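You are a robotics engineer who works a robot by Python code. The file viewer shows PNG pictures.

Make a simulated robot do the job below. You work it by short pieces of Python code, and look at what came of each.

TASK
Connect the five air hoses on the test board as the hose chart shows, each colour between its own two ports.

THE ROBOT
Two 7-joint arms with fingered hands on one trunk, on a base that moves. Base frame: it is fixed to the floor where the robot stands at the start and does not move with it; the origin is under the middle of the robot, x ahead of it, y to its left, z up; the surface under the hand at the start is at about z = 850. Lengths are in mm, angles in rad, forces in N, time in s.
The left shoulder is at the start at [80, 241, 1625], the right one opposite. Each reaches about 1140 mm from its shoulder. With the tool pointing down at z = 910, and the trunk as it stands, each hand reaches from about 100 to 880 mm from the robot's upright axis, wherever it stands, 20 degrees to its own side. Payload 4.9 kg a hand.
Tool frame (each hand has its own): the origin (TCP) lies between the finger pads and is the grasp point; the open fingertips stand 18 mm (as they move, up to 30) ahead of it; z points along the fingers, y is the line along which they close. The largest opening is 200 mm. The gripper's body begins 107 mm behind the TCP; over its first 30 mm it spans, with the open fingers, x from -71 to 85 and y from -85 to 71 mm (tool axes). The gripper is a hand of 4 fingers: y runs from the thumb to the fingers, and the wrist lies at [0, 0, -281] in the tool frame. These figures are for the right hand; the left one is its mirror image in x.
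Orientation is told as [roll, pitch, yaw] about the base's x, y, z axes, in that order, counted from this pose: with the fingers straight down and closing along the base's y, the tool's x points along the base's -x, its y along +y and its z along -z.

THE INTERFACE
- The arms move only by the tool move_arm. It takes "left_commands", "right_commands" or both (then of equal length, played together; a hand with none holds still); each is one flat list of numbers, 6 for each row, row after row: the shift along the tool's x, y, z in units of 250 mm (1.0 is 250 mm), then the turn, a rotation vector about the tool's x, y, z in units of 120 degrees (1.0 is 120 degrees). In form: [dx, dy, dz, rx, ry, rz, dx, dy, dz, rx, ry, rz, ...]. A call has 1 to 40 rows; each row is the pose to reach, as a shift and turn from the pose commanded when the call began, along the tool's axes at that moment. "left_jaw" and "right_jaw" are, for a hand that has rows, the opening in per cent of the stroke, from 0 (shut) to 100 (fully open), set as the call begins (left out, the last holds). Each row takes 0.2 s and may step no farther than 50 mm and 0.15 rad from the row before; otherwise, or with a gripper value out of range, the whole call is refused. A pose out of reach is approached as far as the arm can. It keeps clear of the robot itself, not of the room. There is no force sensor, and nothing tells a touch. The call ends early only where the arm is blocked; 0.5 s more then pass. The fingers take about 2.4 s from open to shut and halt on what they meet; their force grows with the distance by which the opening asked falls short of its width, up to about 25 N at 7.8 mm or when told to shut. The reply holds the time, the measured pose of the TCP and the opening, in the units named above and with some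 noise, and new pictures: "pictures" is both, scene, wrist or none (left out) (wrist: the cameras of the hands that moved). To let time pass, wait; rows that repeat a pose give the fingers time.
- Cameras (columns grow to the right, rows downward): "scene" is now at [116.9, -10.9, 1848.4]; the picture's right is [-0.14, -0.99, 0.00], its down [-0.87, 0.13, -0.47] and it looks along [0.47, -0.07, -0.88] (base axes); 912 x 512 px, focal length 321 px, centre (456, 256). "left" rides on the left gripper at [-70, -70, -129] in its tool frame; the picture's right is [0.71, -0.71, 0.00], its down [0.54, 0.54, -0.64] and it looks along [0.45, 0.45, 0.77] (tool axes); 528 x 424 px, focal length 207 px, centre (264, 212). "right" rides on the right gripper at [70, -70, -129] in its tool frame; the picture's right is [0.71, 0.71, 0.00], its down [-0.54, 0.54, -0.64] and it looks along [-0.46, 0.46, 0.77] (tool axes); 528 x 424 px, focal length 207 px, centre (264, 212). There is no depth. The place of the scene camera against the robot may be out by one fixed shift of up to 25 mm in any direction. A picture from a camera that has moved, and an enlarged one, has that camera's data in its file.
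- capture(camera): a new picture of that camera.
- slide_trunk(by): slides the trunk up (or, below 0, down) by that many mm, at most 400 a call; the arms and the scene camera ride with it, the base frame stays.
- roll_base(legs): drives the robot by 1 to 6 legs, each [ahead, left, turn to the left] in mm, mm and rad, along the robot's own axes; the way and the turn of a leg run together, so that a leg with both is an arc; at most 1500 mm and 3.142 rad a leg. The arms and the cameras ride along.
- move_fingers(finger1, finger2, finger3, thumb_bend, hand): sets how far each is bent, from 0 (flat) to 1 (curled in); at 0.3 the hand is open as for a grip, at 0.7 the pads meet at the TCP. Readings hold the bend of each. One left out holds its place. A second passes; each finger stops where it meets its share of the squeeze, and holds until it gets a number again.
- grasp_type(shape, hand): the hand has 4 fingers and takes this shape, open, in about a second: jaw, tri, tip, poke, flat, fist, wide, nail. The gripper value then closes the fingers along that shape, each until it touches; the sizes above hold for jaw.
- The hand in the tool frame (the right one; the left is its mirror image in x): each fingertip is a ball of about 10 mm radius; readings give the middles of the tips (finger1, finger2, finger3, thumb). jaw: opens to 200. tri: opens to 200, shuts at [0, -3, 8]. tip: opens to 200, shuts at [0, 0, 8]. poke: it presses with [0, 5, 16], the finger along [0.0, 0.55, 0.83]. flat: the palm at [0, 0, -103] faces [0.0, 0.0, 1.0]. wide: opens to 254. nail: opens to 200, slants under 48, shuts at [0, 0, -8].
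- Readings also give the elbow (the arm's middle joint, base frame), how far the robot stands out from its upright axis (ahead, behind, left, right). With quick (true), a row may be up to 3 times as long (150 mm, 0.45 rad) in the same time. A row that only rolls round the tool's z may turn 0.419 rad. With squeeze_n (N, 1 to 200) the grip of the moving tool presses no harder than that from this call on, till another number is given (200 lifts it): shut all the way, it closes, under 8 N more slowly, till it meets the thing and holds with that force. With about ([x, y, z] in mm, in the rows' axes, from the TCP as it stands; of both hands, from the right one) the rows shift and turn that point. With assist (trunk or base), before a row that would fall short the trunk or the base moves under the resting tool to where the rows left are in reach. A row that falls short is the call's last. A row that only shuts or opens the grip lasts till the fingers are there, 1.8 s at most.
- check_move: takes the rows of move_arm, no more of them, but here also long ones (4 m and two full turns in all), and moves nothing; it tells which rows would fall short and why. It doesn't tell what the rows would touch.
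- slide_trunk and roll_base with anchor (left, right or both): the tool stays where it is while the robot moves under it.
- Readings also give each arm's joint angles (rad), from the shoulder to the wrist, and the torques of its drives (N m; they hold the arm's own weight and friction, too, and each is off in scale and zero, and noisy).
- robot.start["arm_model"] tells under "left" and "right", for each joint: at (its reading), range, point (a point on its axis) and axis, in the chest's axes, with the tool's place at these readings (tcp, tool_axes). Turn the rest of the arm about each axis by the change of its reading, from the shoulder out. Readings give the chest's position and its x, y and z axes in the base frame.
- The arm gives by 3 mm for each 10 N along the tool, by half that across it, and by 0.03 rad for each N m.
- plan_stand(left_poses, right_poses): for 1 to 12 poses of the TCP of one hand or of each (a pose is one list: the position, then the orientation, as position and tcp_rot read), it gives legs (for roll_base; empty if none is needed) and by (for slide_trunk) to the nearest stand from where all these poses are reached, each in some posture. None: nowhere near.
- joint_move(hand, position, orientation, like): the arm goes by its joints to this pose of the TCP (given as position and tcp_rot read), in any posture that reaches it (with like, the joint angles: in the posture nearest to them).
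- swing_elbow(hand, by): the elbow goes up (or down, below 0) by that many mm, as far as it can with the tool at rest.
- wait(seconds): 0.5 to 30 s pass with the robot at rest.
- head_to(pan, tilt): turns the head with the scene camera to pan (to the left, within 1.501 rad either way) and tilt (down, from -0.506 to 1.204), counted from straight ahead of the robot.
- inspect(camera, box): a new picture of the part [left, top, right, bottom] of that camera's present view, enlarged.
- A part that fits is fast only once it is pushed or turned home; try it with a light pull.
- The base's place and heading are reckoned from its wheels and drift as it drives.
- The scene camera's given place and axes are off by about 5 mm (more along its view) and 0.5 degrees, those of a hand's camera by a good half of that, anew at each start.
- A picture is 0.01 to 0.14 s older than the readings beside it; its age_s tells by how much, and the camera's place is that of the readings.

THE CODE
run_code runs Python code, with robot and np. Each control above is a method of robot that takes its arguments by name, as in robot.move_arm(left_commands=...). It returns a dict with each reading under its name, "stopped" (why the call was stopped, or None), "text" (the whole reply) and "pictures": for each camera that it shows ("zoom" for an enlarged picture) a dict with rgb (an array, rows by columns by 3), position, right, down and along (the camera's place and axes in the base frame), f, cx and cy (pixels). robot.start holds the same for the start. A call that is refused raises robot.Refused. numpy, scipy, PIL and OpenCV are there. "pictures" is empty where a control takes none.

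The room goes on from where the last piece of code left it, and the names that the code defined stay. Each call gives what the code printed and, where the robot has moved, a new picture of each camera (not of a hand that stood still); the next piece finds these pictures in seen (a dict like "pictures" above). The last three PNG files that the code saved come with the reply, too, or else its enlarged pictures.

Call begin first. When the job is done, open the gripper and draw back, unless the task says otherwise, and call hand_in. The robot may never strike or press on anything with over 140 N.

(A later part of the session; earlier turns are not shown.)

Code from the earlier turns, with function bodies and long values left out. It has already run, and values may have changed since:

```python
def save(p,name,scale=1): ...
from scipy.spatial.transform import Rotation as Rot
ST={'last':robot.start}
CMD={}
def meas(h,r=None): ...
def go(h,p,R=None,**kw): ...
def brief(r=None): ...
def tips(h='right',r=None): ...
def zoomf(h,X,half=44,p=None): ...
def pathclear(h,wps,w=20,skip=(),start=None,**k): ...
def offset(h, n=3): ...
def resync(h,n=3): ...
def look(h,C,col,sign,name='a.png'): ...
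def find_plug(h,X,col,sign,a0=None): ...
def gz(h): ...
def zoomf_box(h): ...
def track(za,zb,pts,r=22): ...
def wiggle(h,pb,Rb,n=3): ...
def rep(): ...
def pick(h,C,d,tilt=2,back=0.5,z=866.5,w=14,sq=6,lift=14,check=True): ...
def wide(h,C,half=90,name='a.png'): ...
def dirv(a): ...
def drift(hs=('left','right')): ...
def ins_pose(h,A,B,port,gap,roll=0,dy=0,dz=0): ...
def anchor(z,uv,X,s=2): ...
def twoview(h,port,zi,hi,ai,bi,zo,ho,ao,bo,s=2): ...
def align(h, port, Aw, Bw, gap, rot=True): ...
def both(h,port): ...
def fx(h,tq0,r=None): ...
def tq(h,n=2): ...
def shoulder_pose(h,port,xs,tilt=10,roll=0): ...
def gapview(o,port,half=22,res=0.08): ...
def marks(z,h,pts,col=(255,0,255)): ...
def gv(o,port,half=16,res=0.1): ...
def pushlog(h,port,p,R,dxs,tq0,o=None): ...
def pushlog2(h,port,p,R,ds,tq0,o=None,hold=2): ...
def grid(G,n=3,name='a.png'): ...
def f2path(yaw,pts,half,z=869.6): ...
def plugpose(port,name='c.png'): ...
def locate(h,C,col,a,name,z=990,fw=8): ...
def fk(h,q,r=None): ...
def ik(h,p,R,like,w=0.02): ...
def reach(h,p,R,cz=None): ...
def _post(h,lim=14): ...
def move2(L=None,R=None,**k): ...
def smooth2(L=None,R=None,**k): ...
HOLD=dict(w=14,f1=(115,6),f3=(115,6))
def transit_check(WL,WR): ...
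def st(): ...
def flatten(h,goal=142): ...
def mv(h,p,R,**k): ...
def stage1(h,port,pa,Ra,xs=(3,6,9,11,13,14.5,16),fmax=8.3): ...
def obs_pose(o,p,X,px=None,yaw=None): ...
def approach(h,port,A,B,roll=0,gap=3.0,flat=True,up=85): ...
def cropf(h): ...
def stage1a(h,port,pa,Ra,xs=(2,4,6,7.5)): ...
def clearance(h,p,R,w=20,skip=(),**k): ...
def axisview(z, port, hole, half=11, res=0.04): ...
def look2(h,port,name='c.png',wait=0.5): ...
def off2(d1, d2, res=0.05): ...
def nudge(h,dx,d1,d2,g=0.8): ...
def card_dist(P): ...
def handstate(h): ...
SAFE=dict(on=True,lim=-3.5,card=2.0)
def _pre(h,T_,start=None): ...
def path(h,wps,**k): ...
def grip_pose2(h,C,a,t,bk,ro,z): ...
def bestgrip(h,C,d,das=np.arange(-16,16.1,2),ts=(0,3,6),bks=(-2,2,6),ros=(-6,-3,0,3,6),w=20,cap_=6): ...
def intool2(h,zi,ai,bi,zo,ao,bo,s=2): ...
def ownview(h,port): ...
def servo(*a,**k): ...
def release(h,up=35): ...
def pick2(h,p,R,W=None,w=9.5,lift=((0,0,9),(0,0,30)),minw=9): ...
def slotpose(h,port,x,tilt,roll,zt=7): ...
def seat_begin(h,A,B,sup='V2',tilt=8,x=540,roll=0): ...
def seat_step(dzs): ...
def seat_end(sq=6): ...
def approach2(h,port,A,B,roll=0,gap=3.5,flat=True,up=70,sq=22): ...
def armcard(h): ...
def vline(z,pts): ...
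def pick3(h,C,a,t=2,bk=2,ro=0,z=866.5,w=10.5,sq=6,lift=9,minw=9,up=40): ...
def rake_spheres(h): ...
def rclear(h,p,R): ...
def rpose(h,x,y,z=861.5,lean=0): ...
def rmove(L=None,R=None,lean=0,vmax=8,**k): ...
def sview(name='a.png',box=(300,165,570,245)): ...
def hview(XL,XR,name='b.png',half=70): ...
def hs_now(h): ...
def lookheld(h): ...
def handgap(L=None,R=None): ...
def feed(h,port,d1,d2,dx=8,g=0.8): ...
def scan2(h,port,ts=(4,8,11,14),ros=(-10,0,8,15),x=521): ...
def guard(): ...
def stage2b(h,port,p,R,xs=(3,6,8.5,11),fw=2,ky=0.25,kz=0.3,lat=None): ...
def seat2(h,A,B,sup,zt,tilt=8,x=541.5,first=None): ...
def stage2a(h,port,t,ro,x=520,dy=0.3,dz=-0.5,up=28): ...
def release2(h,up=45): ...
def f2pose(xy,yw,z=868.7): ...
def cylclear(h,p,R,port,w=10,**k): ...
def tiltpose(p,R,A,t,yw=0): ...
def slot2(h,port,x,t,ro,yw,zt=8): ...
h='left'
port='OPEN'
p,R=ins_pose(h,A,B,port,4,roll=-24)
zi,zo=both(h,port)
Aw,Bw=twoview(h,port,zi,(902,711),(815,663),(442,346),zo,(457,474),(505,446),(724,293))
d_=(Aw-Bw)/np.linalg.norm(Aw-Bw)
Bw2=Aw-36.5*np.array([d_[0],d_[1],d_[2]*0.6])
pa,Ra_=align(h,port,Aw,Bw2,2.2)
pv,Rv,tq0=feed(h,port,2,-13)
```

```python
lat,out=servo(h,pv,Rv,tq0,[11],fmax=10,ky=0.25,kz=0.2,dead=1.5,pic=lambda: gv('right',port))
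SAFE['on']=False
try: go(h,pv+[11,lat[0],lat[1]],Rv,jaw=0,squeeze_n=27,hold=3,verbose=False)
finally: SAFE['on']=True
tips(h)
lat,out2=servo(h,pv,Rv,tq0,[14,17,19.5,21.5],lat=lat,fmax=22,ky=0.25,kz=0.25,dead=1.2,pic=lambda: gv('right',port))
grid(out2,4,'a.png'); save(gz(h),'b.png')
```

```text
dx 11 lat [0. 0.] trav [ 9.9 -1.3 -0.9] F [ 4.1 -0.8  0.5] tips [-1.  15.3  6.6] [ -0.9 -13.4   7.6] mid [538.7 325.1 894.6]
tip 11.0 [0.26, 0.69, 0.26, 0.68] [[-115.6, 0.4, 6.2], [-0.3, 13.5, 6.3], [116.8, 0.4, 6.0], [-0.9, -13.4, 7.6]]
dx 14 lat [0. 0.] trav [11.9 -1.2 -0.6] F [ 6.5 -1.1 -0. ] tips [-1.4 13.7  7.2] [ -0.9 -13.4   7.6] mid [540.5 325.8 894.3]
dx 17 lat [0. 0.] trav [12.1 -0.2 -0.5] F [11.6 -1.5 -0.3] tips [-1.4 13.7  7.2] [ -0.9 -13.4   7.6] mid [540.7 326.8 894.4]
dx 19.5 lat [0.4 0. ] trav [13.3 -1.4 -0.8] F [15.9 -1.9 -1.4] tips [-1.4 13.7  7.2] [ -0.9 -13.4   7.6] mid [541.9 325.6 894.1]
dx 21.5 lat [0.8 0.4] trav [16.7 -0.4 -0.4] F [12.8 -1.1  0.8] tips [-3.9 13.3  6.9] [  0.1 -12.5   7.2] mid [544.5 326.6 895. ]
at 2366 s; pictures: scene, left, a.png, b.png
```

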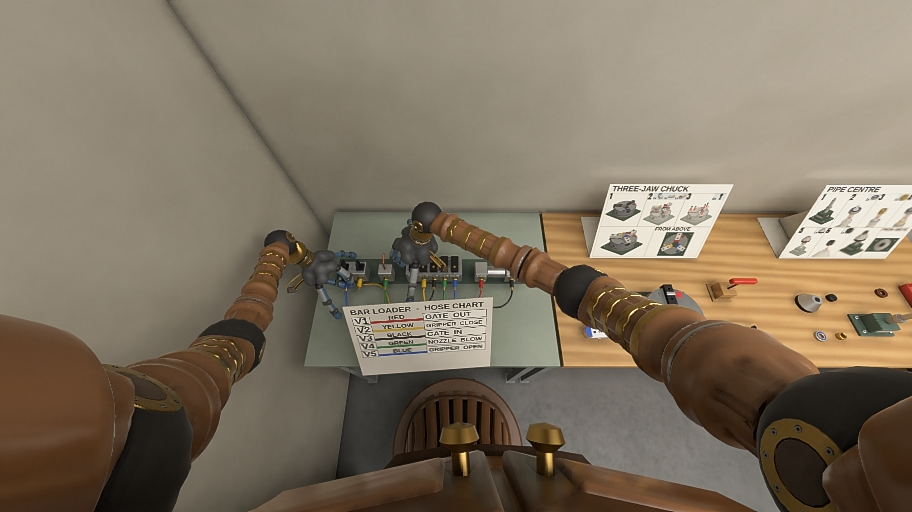

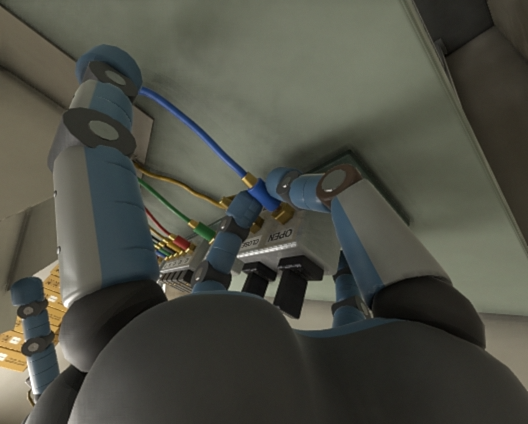

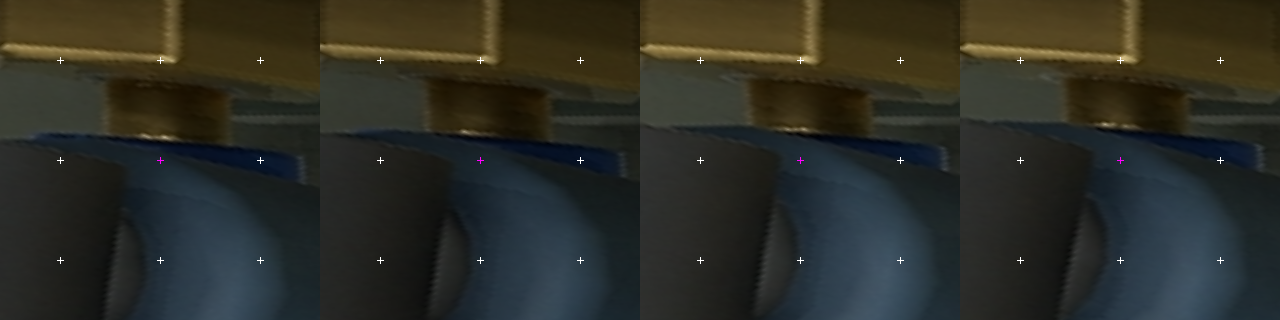

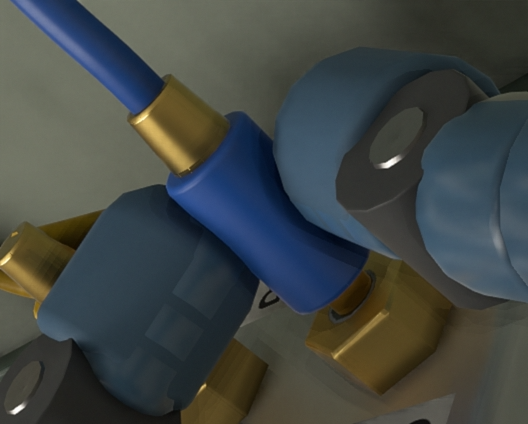

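```python
lat,out2=servo(h,pv,Rv,tq0,[23,24.5,26,27.5],lat=[1.0,0.4],fmax=20,ky=0.25,kz=0.25,dead=1.2,pic=lambda: gv('right',port))
grid(out2,4,'a.png'); save(gz(h),'b.png')
```

```text
dx 23 lat [1.  0.4] trav [17.  -0.1 -0.4] F [14.9 -0.6  1.5] tips [-3.9 13.3  6.9] [  0.1 -12.5   7.2] mid [544.8 326.9 895. ]
dx 24.5 lat [1. 0.] trav [19.1  0.4 -1. ] F [15.5 -0.5  0.4] tips [-6.7 14.4  6.6] [  0.1 -12.5   7.2] mid [545.5 327.  894.8]
dx 26 lat [1. 0.] trav [19.4  0.4 -1.3] F [16.7 -0.7 -0.7] tips [-5.6 15.   6.8] [  0.1 -12.5   7.2] mid [546.4 326.7 894.5]
dx 27.5 lat [1. 0.] trav [22.2 -0.9 -1.1] F [17.3 -0.6  0.2] tips [-7.9 14.1  7.3] [  0.1 -12.5   7.2] mid [548.  325.7 894.4]
at 2369 s; pictures: scene, left, a.png, b.png
```

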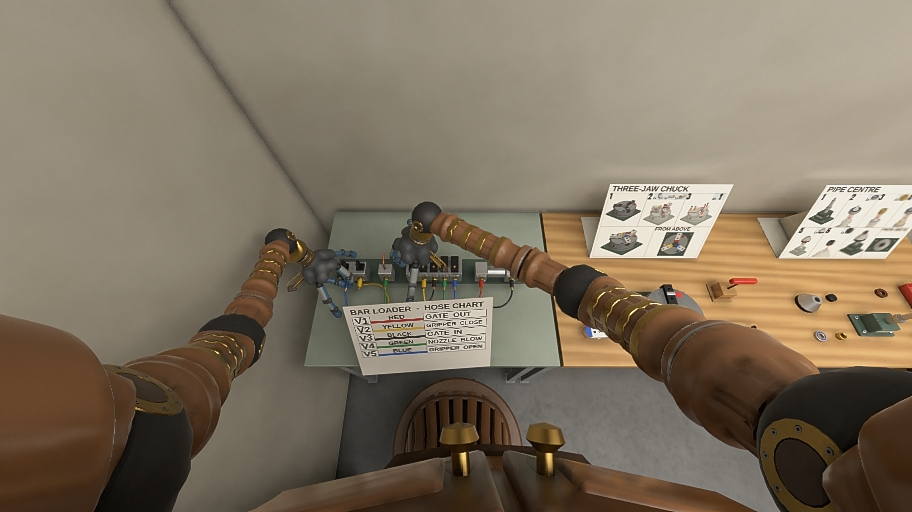

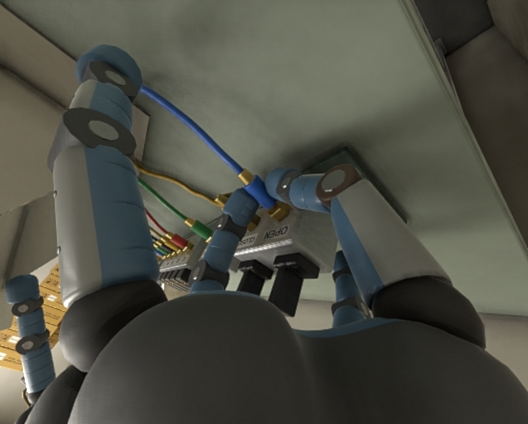

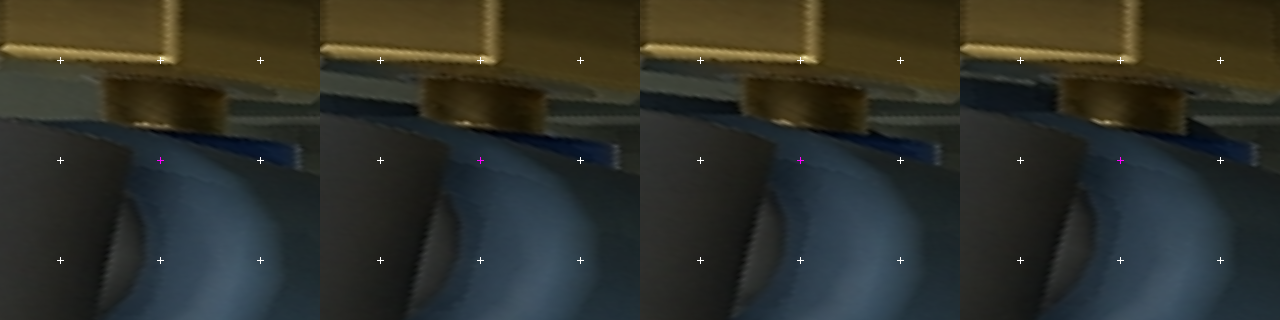

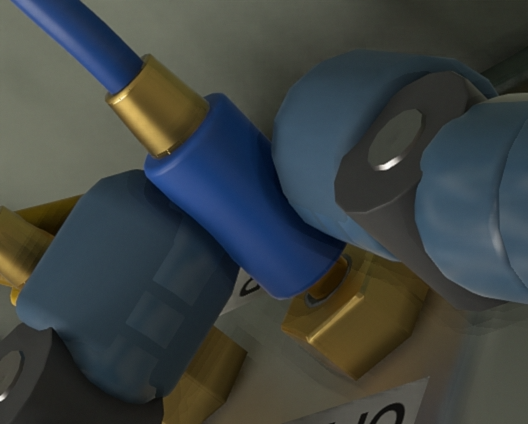

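```python
lat,out=servo(h,pv,Rv,tq0,[23,21],lat=[0.6,0.0],fmax=20,ky=0,kz=0)
for t in (0,4,8,11):
  for ro in (-10,-17,-24):
    p_,R_=slot2(h,port,520,t,ro,0); u_=-R_[:,2]
    print(t,ro,pathclear(h,[(p_,R_),(p_+[12,0,0],R_)],8,f1=(115,6),f3=(115,6),start=(p_+30*u_,R_))[:2],pathclear(h,[(p_,R_),(p_+[12,0,0],R_)],8,f1=(115,6),start=(p_+30*u_,R_))[:2],pathclear(h,[(p_,R_)],18,start=(p_+30*u_,R_))[:2],round(reach(h,p_,R_)))
```

```text
dx 23 lat [0.6 0. ] trav [19.3 -0.2 -0.8] F [ 9.1 -1.5  2.4] tips [-6.5 14.1  7.8] [  0.1 -12.5   7.2] mid [545.8 326.3 894.4]
dx 21 lat [0.6 0. ] trav [18.9 -0.3 -0.9] F [ 6.3 -1.8  1. ] tips [-6.5 14.1  7.8] [  0.1 -12.5   7.2] mid [545.4 326.2 894.3]
0 -10 [(-11.7, 'jaws', 'f3'), (-5.6, 'grip', 'f3')] [(-7.1, 'jaws', 'f3'), (5.7, 'plugCLOSE', 'f2')] [(-7.1, 'jaws', 'f3'), (3.4, 'plugCLOSE', 'f2')] 759
0 -17 [(-8.2, 'jaws', 'f3'), (-5.6, 'grip', 'f3')] [(-5.0, 'jaws', 'f3'), (8.9, 'plugCLOSE', 'f2')] [(-5.0, 'jaws', 'f3'), (5.6, 'plugCLOSE', 'f2')] 775
0 -24 [(-5.9, 'grip', 'f3'), (-0.2, 'jaws', 'f3')] [(2.7, 'jaws', 'f3'), (11.0, 'plugCLOSE', 'f2')] [(2.7, 'jaws', 'f3'), (8.4, 'plugCLOSE', 'f2')] 796
4 -10 [(-10.2, 'jaws', 'f3'), (-5.2, 'grip', 'f3')] [(-7.8, 'jaws', 'f3'), (5.7, 'plugCLOSE', 'f2')] [(-7.8, 'jaws', 'f3'), (3.5, 'plugCLOSE', 'f2')] 748
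4 -17 [(-7.6, 'jaws', 'f3'), (-5.7, 'grip', 'f3')] [(-5.4, 'jaws', 'f3'), (8.9, 'plugCLOSE', 'f2')] [(-5.4, 'jaws', 'f3'), (5.8, 'plugCLOSE', 'f2')] 764
4 -24 [(-6.9, 'grip', 'f3'), (-1.4, 'jaws', 'f3')] [(3.1, 'jaws', 'f3'), (11.0, 'plugCLOSE', 'f2')] [(3.1, 'jaws', 'f3'), (8.5, 'plugCLOSE', 'f2')] 785
8 -10 [(-11.3, 'jaws', 'f3'), (-5.4, 'grip', 'f3')] [(-6.0, 'jaws', 'f3'), (5.6, 'plugCLOSE', 'f2')] [(-6.0, 'jaws', 'f3'), (3.7, 'plugCLOSE', 'f2')] 738
8 -17 [(-7.8, 'jaws', 'f3'), (-6.1, 'grip', 'f3')] [(-4.1, 'jaws', 'f3'), (8.8, 'plugCLOSE', 'f2')] [(-4.1, 'jaws', 'f3'), (5.9, 'plugCLOSE', 'f2')] 755
8 -24 [(-6.9, 'grip', 'f3'), (-2.1, 'jaws', 'f3')] [(4.1, 'jaws', 'f3'), (11.0, 'plugCLOSE', 'f2')] [(4.1, 'jaws', 'f3'), (8.6, 'plugCLOSE', 'f2')] 775
11 -10 [(-11.8, 'jaws', 'f3'), (-5.0, 'grip', 'f3')] [(-4.2, 'jaws', 'f3'), (5.5, 'plugCLOSE', 'f2')] [(-4.2, 'jaws', 'f3'), (3.9, 'plugCLOSE', 'f2')] 732
11 -17 [(-8.6, 'jaws', 'f3'), (-5.1, 'grip', 'f3')] [(-2.6, 'jaws', 'f3'), (8.8, 'plugCLOSE', 'f2')] [(-2.6, 'jaws', 'f3'), (6.0, 'plugCLOSE', 'f2')] 749
11 -24 [(-5.5, 'grip', 'f3'), (-2.9, 'jaws', 'f3')] [(5.1, 'jaws', 'f3'), (10.9, 'plugCLOSE', 'f2')] [(5.1, 'jaws', 'f3'), (8.7, 'plugCLOSE', 'f2')] 769
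at 2372 s; pictures: scene
```

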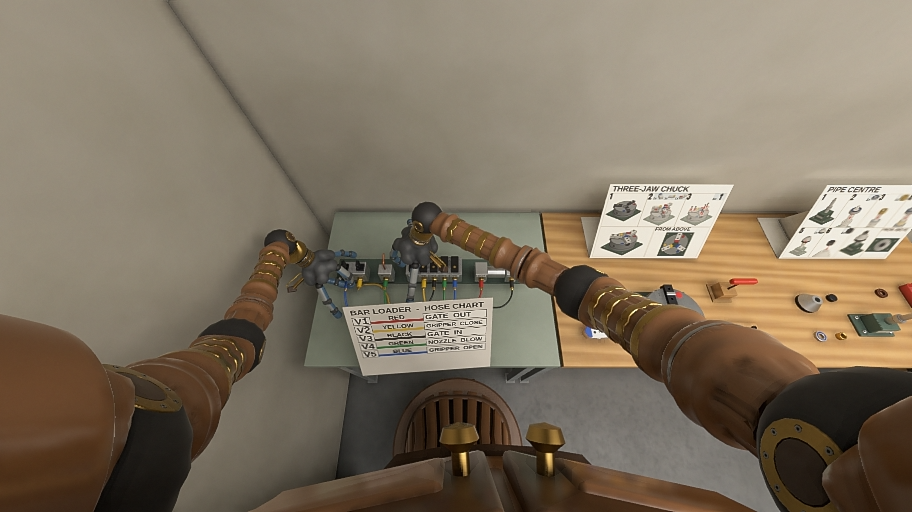

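```python
SAFE['on']=False
try:
    pm,Rm=meas(h); R=CMD[h][1]; u=-R[:,2]; pm=pm+[-1.0,0.3,0.5]
    path(h,[(pm,R)],step=4,verbose=False); path(h,[(pm,R)]*3+[(pm+3*u,R),(pm+30*u,R)],step=9,jaw=9,squeeze_n=30,verbose=False)
finally: SAFE['on']=True
tips(h); plugpose(port)
p2,R2=slot2(h,port,520,6,-24,0); u2=-R2[:,2]
print(pathclear(h,[(p2+28*u2,R2),(p2,R2)],18))
```

```text
tip 17.0 [0.0, 0.66, 0.0, 0.66] [[-145.1, -1.1, -13.7], [-1.1, 18.1, 7.7], [144.8, 0.3, -12.6], [-0.3, -18.5, 8.5]]
[-56.84 136.31 129.37] [ -36.24 -344.2   221.63]
[(3.7, 'jaws', 'f3'), (8.5, 'plugCLOSE', 'f2'), (14.4, 'grip', 'th'), (14.7, 'hexOPEN', 'th')]
at 2375 s; pictures: scene, left, c.png
```

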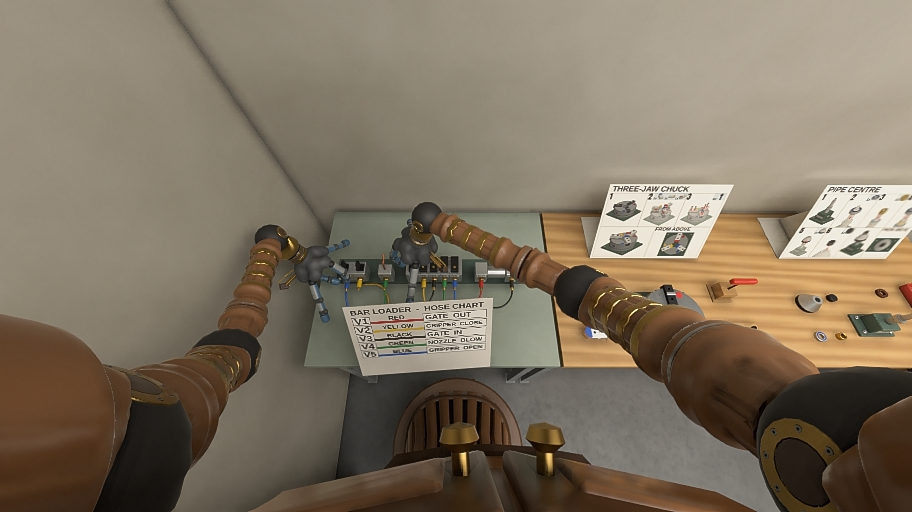

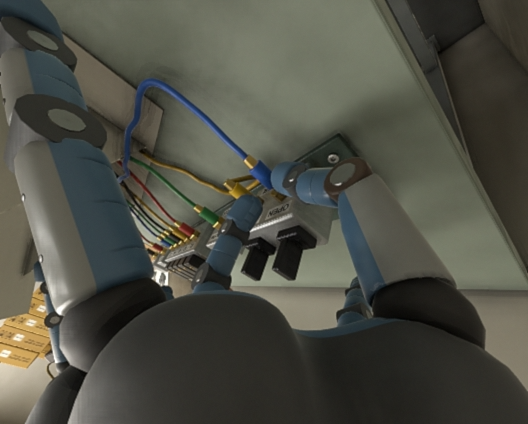

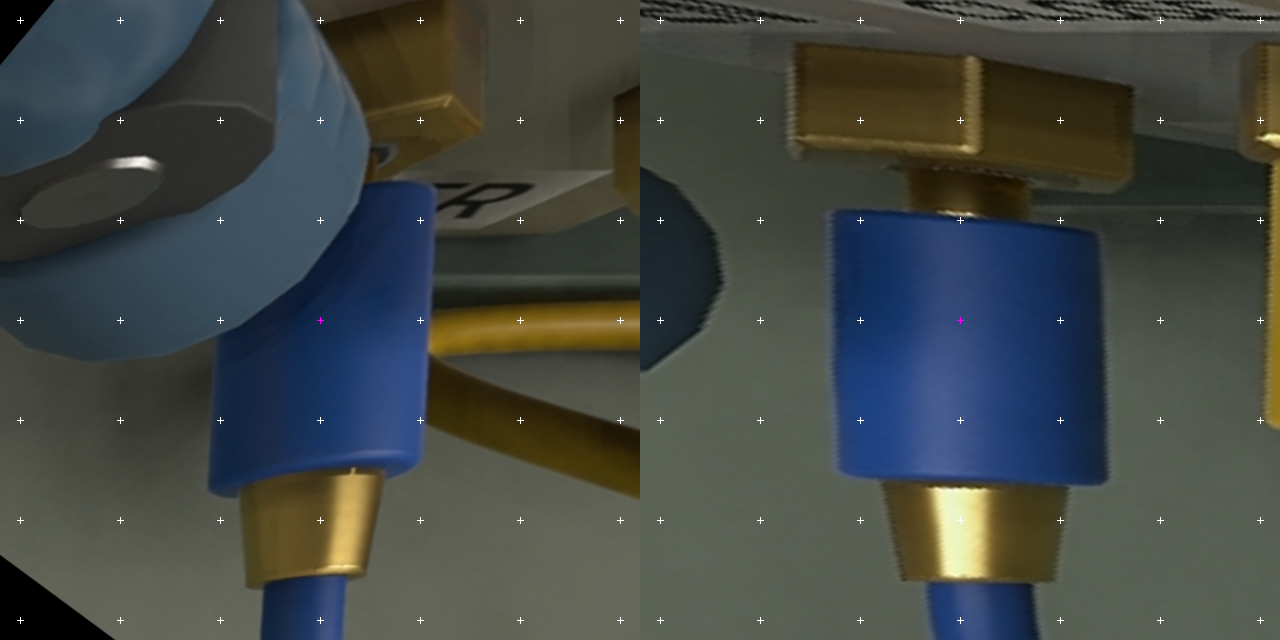

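```python
p2=p2+[0,1.2,-0.4]
smooth2(L=(p2+28*u2,R2),vmax=8,wmax=0.04); resync(h,2)
mv(h,p2,R2,step=5,hold=2); e,er=offset(h,2); print(e,er)
zi,zo=both(h,port); save(zi,'a.png',2); save(zo,'b.png')
```

```text
left at [519.1 332.2 901.6] err [-0.06  2.59 -1.27] rerr [1. 1. 4.] elbow [139.5, 300.1, 1335.2] q [ 1.43  0.3  -1.18  1.1   0.73 -1.3  -2.04]
[ 0.03  1.74 -0.78] [ 0.   -0.    0.01]
at 2380 s; pictures: scene, left, a.png, b.png
```

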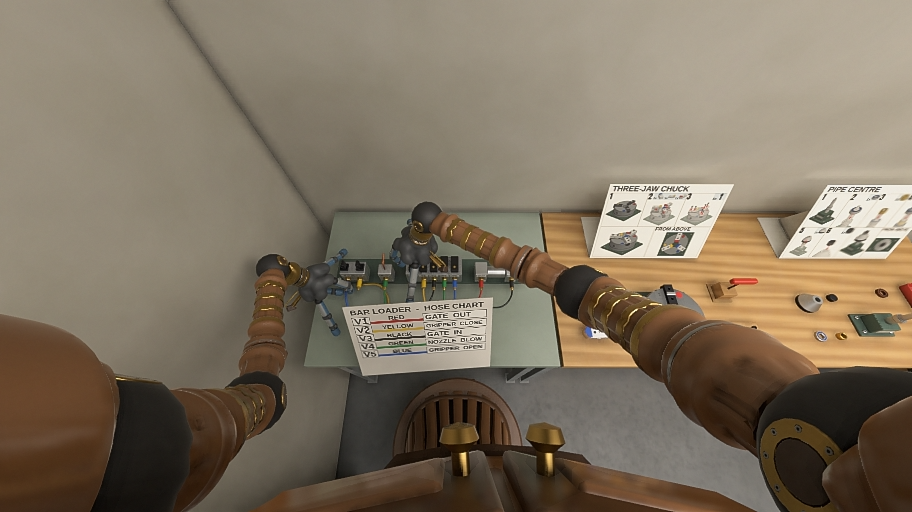

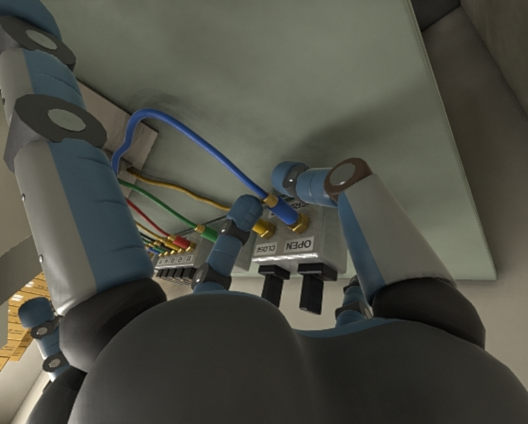

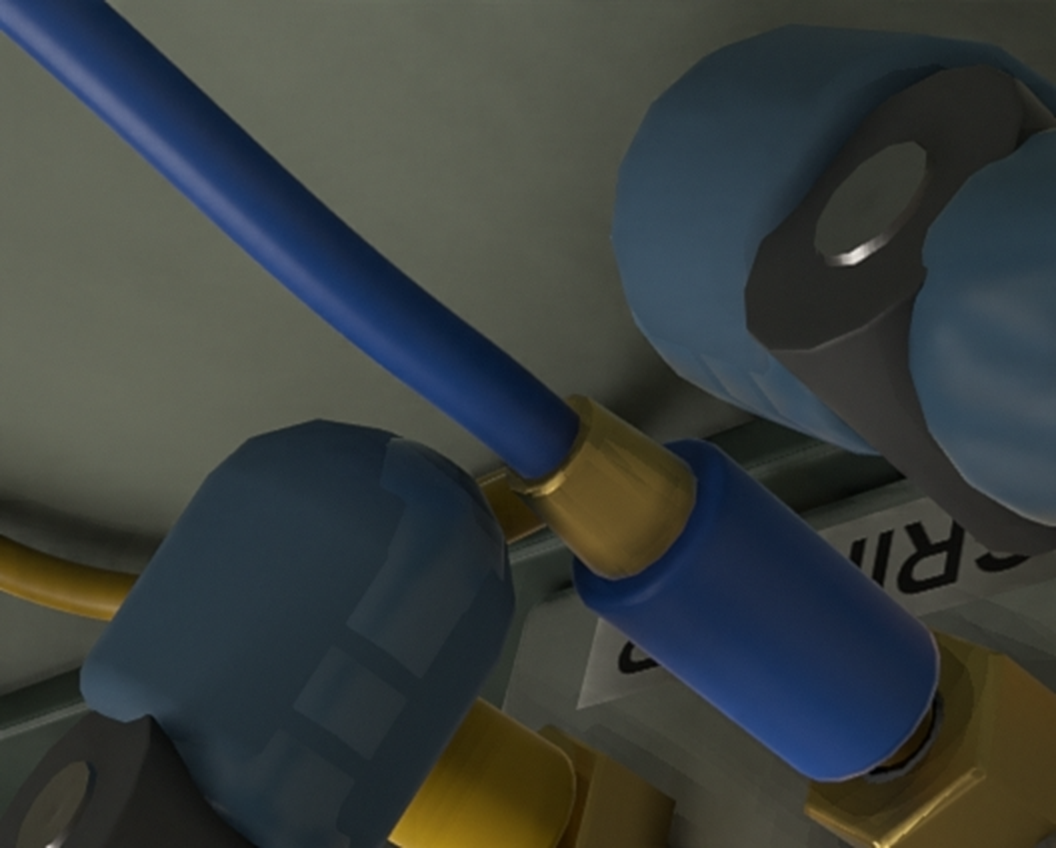

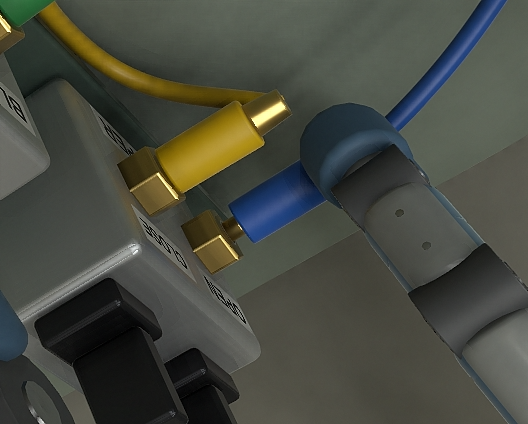

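```python
SAFE['on']=False
try:
    pv,tq0,lat=stage2b(h,port,p2+[0,-1.0,0.8],R2,fw=2.0)
finally: SAFE['on']=True
```

```text
tip 1.5 [0.24, 0.69, 0.21, 0.7] [[-118.2, -0.6, 5.5], [-0.3, 11.4, 8.4], [122.1, -0.2, 3.8], [0.6, -11.3, 7.9]]
fingers 101.5 [0.26, 0.69, 0.0, 0.7] [[-116.6, 0.1, 5.8], [-0.3, 11.4, 8.4], [141.4, 0.1, -11.1], [0.6, -11.3, 7.9]]
[1.81 0.28 0.44]
dx 3 lat [0. 0.] trav [ 0.5  1.3 -2.1] F [ 6.9 -0.2  0.1] tips [-0.3 11.4  8.4] [  0.6 -11.3   7.9] mid [522.7 326.6 894.2]
dx 6 lat [0. 0.] trav [ 1.1  2.  -3. ] F [12.4 -0.   0.8] tips [-0.3 11.4  8.4] [  0.6 -11.3   7.9] mid [523.2 327.3 893.3]
dx 8.5 lat [0. 0.] trav [ 2.9  1.3 -2.4] F [16.7  0.1  0.2] tips [-0.6 11.5  9.5] [  0.6 -11.3   7.9] mid [524.9 326.3 893.4]
dx 11 lat [0. 0.] trav [ 5.9  2.5 -1.8] F [15.2 -0.4  1. ] tips [-3.9 12.   9.6] [ 0.  -9.7  8.1] mid [526.  326.4 894.2]
at 2391 s; pictures: scene, left, a.png, b.png
```

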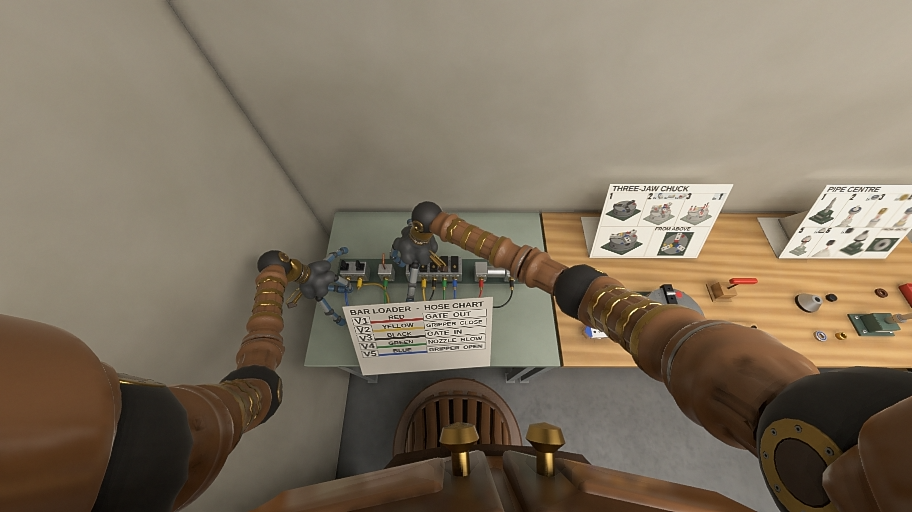

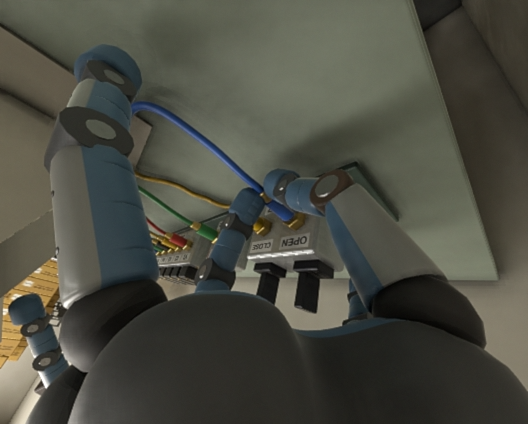

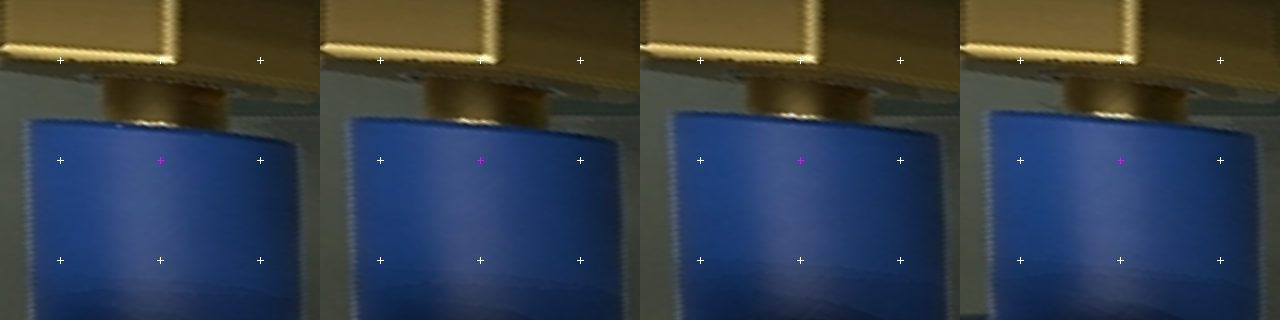

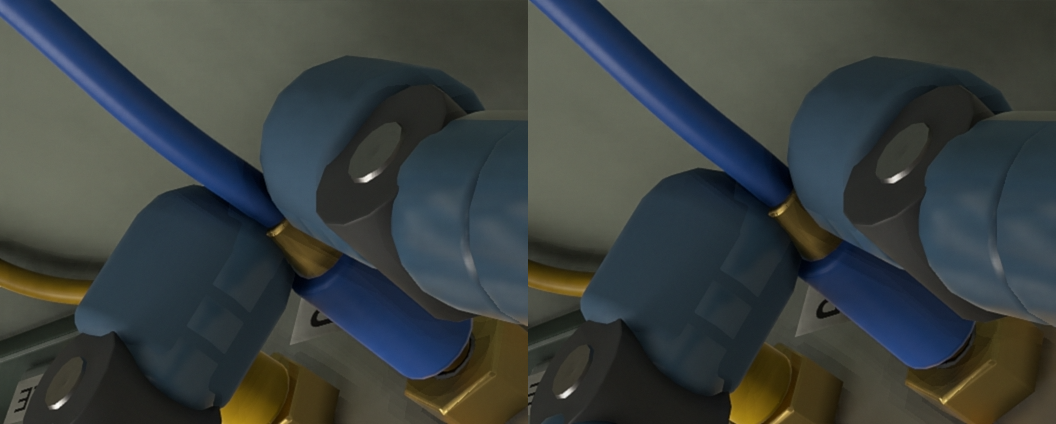

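```python
lat,out=servo(h,pv,R2,tq0,[12.5,14,15.5,17],lat=[0,0.3],fmax=24,ky=0.25,kz=0.3,pic=lambda: gv('right',port))
grid(out,4,'a.png'); save(gz(h),'b.png')
```

```text
dx 12.5 lat [0.  0.3] trav [ 5.2  2.7 -1. ] F [18.5 -0.7  1.2] tips [-4.7 11.6  9.7] [ 0.  -9.7  8.1] mid [524.9 326.7 894.8]
dx 14 lat [ 0. -0.] trav [ 5.6  2.7 -1. ] F [21.5 -2.3  1.6] tips [-4.7 11.6  9.7] [ 0.  -9.7  8.1] mid [525.3 326.7 894.8]
dx 15.5 lat [ 0.6 -0.5] trav [ 8.1  3.7 -3.1] F [22.6 -1.5  0.7] tips [-4.7 11.6  9.7] [ 0.  -9.7  8.1] mid [527.8 327.7 892.7]
dx 17 lat [ 1.  -0.5] trav [ 8.   2.5 -2.2] F [26.5 -1.3  0.3] tips [-5.8 12.3  7.7] [ 0.  -9.7  8.1] mid [527.  326.6 894.6]
at 2395 s; pictures: scene, a.png, b.png
```

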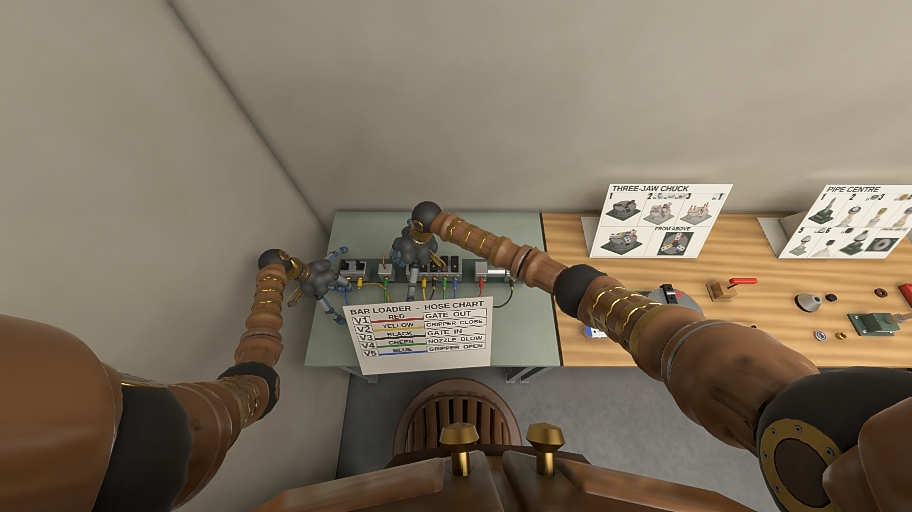

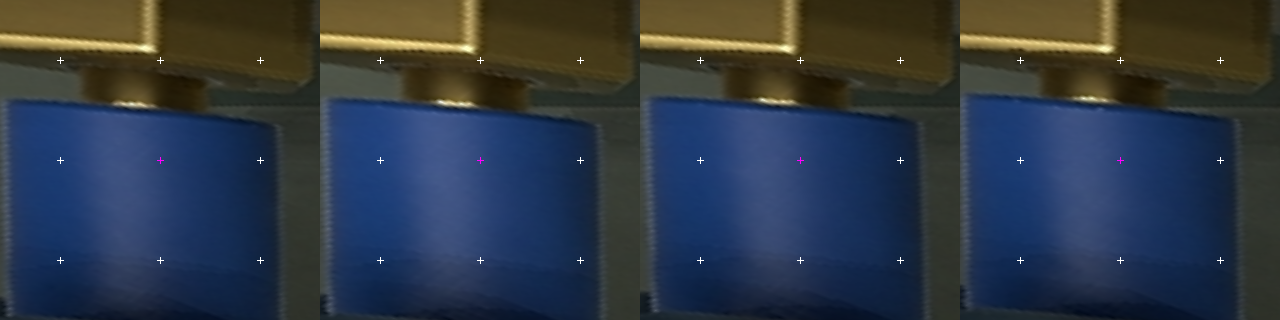

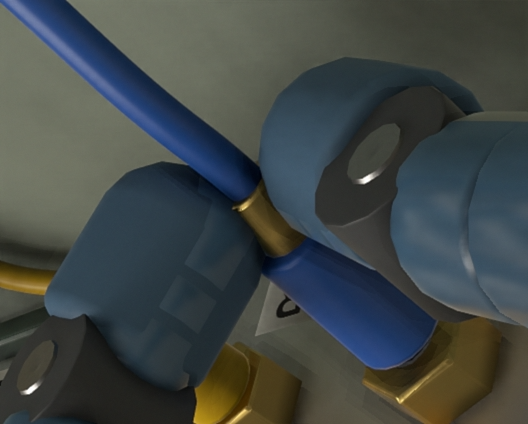

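```python
look2(h,port,wait=0); brief(); print(ST['last']['left_joint torques'],tq0)
save(zoomf('right',np.array([600,335,950.]),60),'a.png',2)
pm,Rm=meas(h); print(clearance(h,pm,Rm,8,f1=(115,6))[:4])
```

```text
fingers 101.5 [0.26, 0.69, 0.0, 0.7] [[-116.6, 0.1, 5.8], [-5.8, 12.3, 7.7], [141.4, 0.1, -11.1], [0.0, -9.7, 8.1]]
left_elbow [155.6, 312.7, 1342.1]; right_elbow [333.0, -313.5, 1386.9]; stands out [736.0, 300.0, 588.0, 325.0]; robot x, y, heading [1.7, -81.2, 0.001]; chest position [0.8, -76.7, 1758.6]; 
[-6.17, 22.14, 8.45, 18.74, 4.09, 6.15, 0.0] [-1.31 16.27  5.71  8.6   0.67 -0.37  0.21]
[(10.6, 'jaws', 'f3'), (13.2, 'plugCLOSE', 'f2'), (21.4, 'hexOPEN', 'f2'), (22.2, 'grip', 'f3')]
at 2395 s; pictures: c.png, a.png
```

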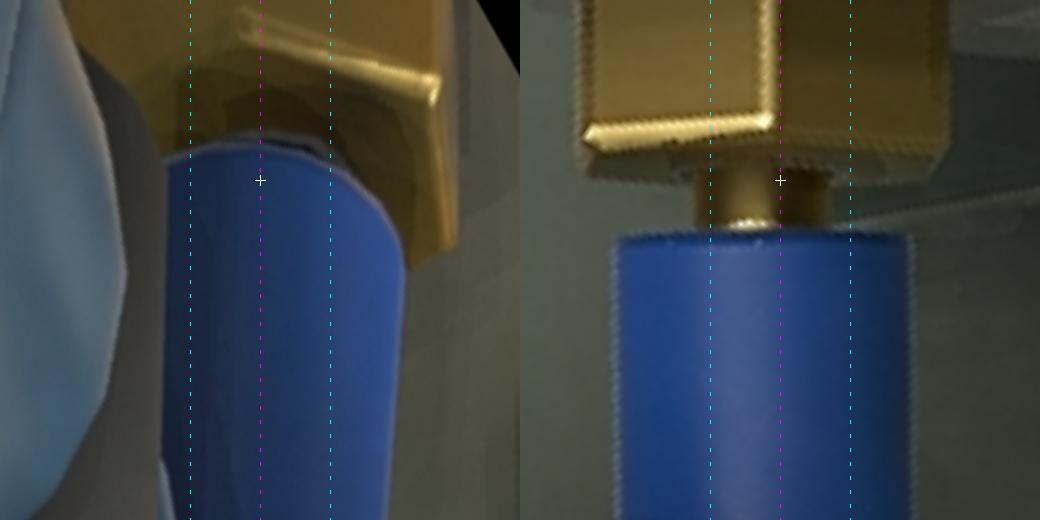

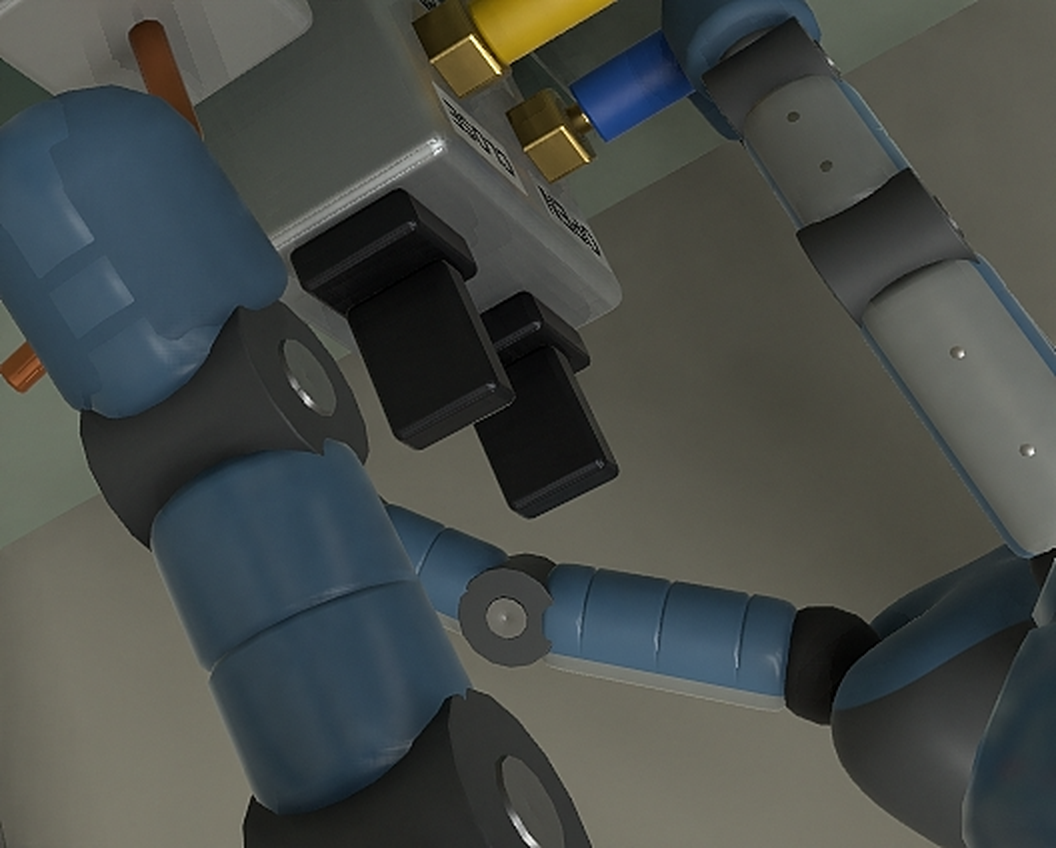

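```python
lat,out=servo(h,pv,R2,tq0,[10],lat=[-1.2,0.9],fmax=28,ky=0,kz=0)
look2(h,port,wait=0)
```

```text
dx 10 lat [-1.2  0.9] trav [ 7.9  1.2 -0.6] F [ 9.3 -2.4  1. ] tips [-5.7 11.5  7.9] [  0.1 -11.3   9.3] mid [527.2 326.1 895.1]
fingers 101.6 [0.26, 0.7, 0.0, 0.7] [[-116.6, 0.1, 5.8], [-5.7, 11.5, 7.9], [141.4, 0.1, -11.1], [0.1, -11.3, 9.3]]
at 2397 s; pictures: scene, c.png
```

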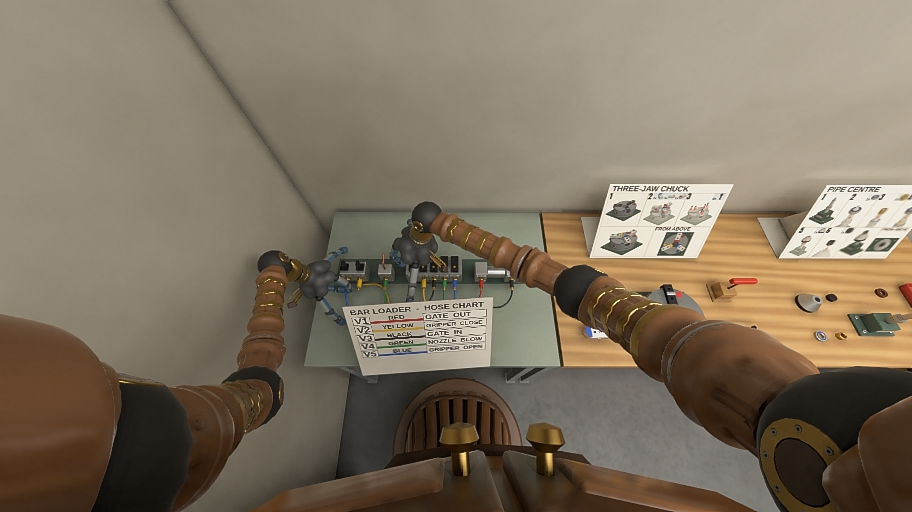

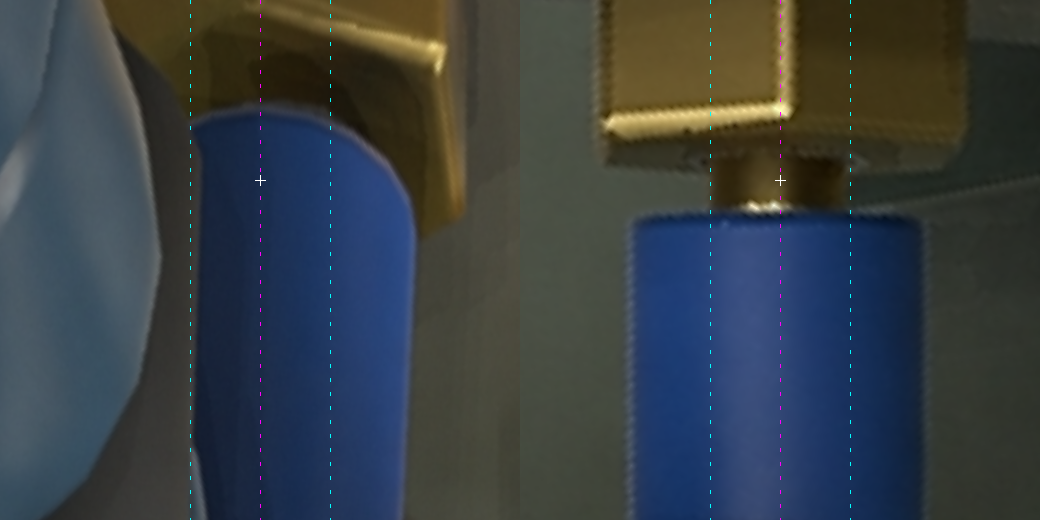

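```python
lat,out=servo(h,pv,R2,tq0,[10],lat=[-3.2,2.0],fmax=28,ky=0,kz=0)
look2(h,port,wait=0)
```

```text
dx 10 lat [-3.2  2. ] trav [ 6.  -1.2 -0.9] F [ 9.2 -3.8  2.6] tips [-4.9 10.3  8.6] [  0.2 -11.8   9.4] mid [525.8 324.4 894.1]
fingers 101.7 [0.26, 0.7, 0.0, 0.7] [[-116.6, 0.1, 5.8], [-4.9, 10.3, 8.6], [141.4, 0.1, -11.1], [0.2, -11.8, 9.4]]
at 2397 s; pictures: scene, c.png
```

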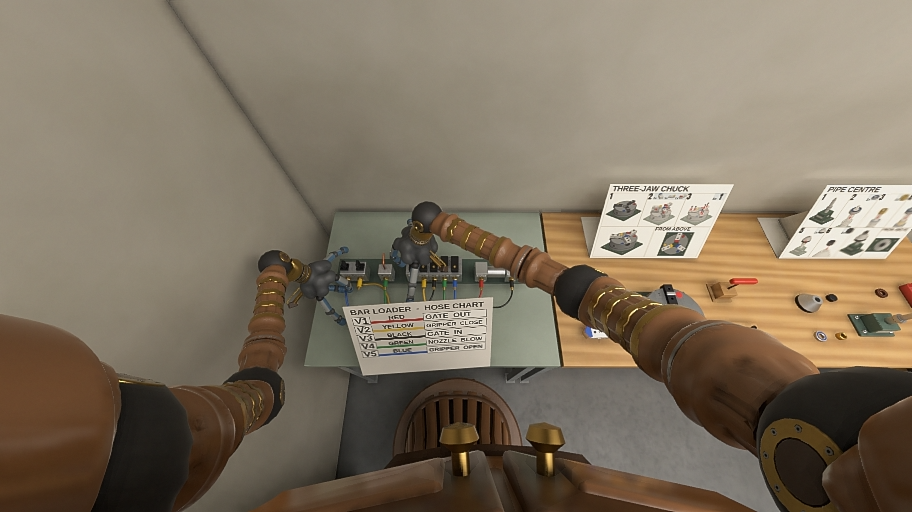

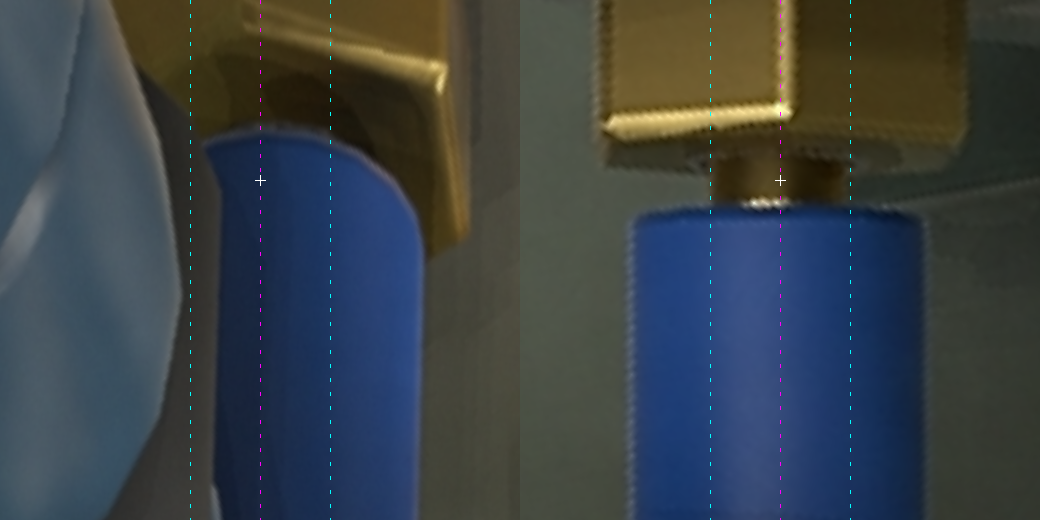

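```python
lat,out=servo(h,pv,R2,tq0,[12,14,16],lat=[-3.6,2.2],fmax=22,ky=0,kz=0,pic=lambda: gv('right',port))
grid(out,4,'a.png'); look2(h,port,wait=0)
```

```text
dx 12 lat [-3.6  2.2] trav [ 8.7 -0.  -0.4] F [11.9 -3.7  2.5] tips [-4.9 10.3  8.6] [  0.2 -11.8   9.4] mid [528.4 325.6 894.6]
dx 14 lat [-3.6  2.2] trav [ 9.4  1.2 -1.2] F [12.8 -3.3  2.7] tips [-4.9 10.3  8.6] [  0.2 -11.8   9.4] mid [529.1 326.8 893.8]
dx 16 lat [-3.6  2.2] trav [ 9.7  1.  -1.2] F [18.8 -3.7  3. ] tips [-4.9 10.3  8.6] [  0.2 -11.8   9.4] mid [529.4 326.6 893.8]
fingers 101.7 [0.26, 0.7, 0.0, 0.7] [[-116.6, 0.1, 5.8], [-4.9, 10.3, 8.6], [141.4, 0.1, -11.1], [0.2, -11.8, 9.4]]
at 2400 s; pictures: scene, left, a.png, c.png
```

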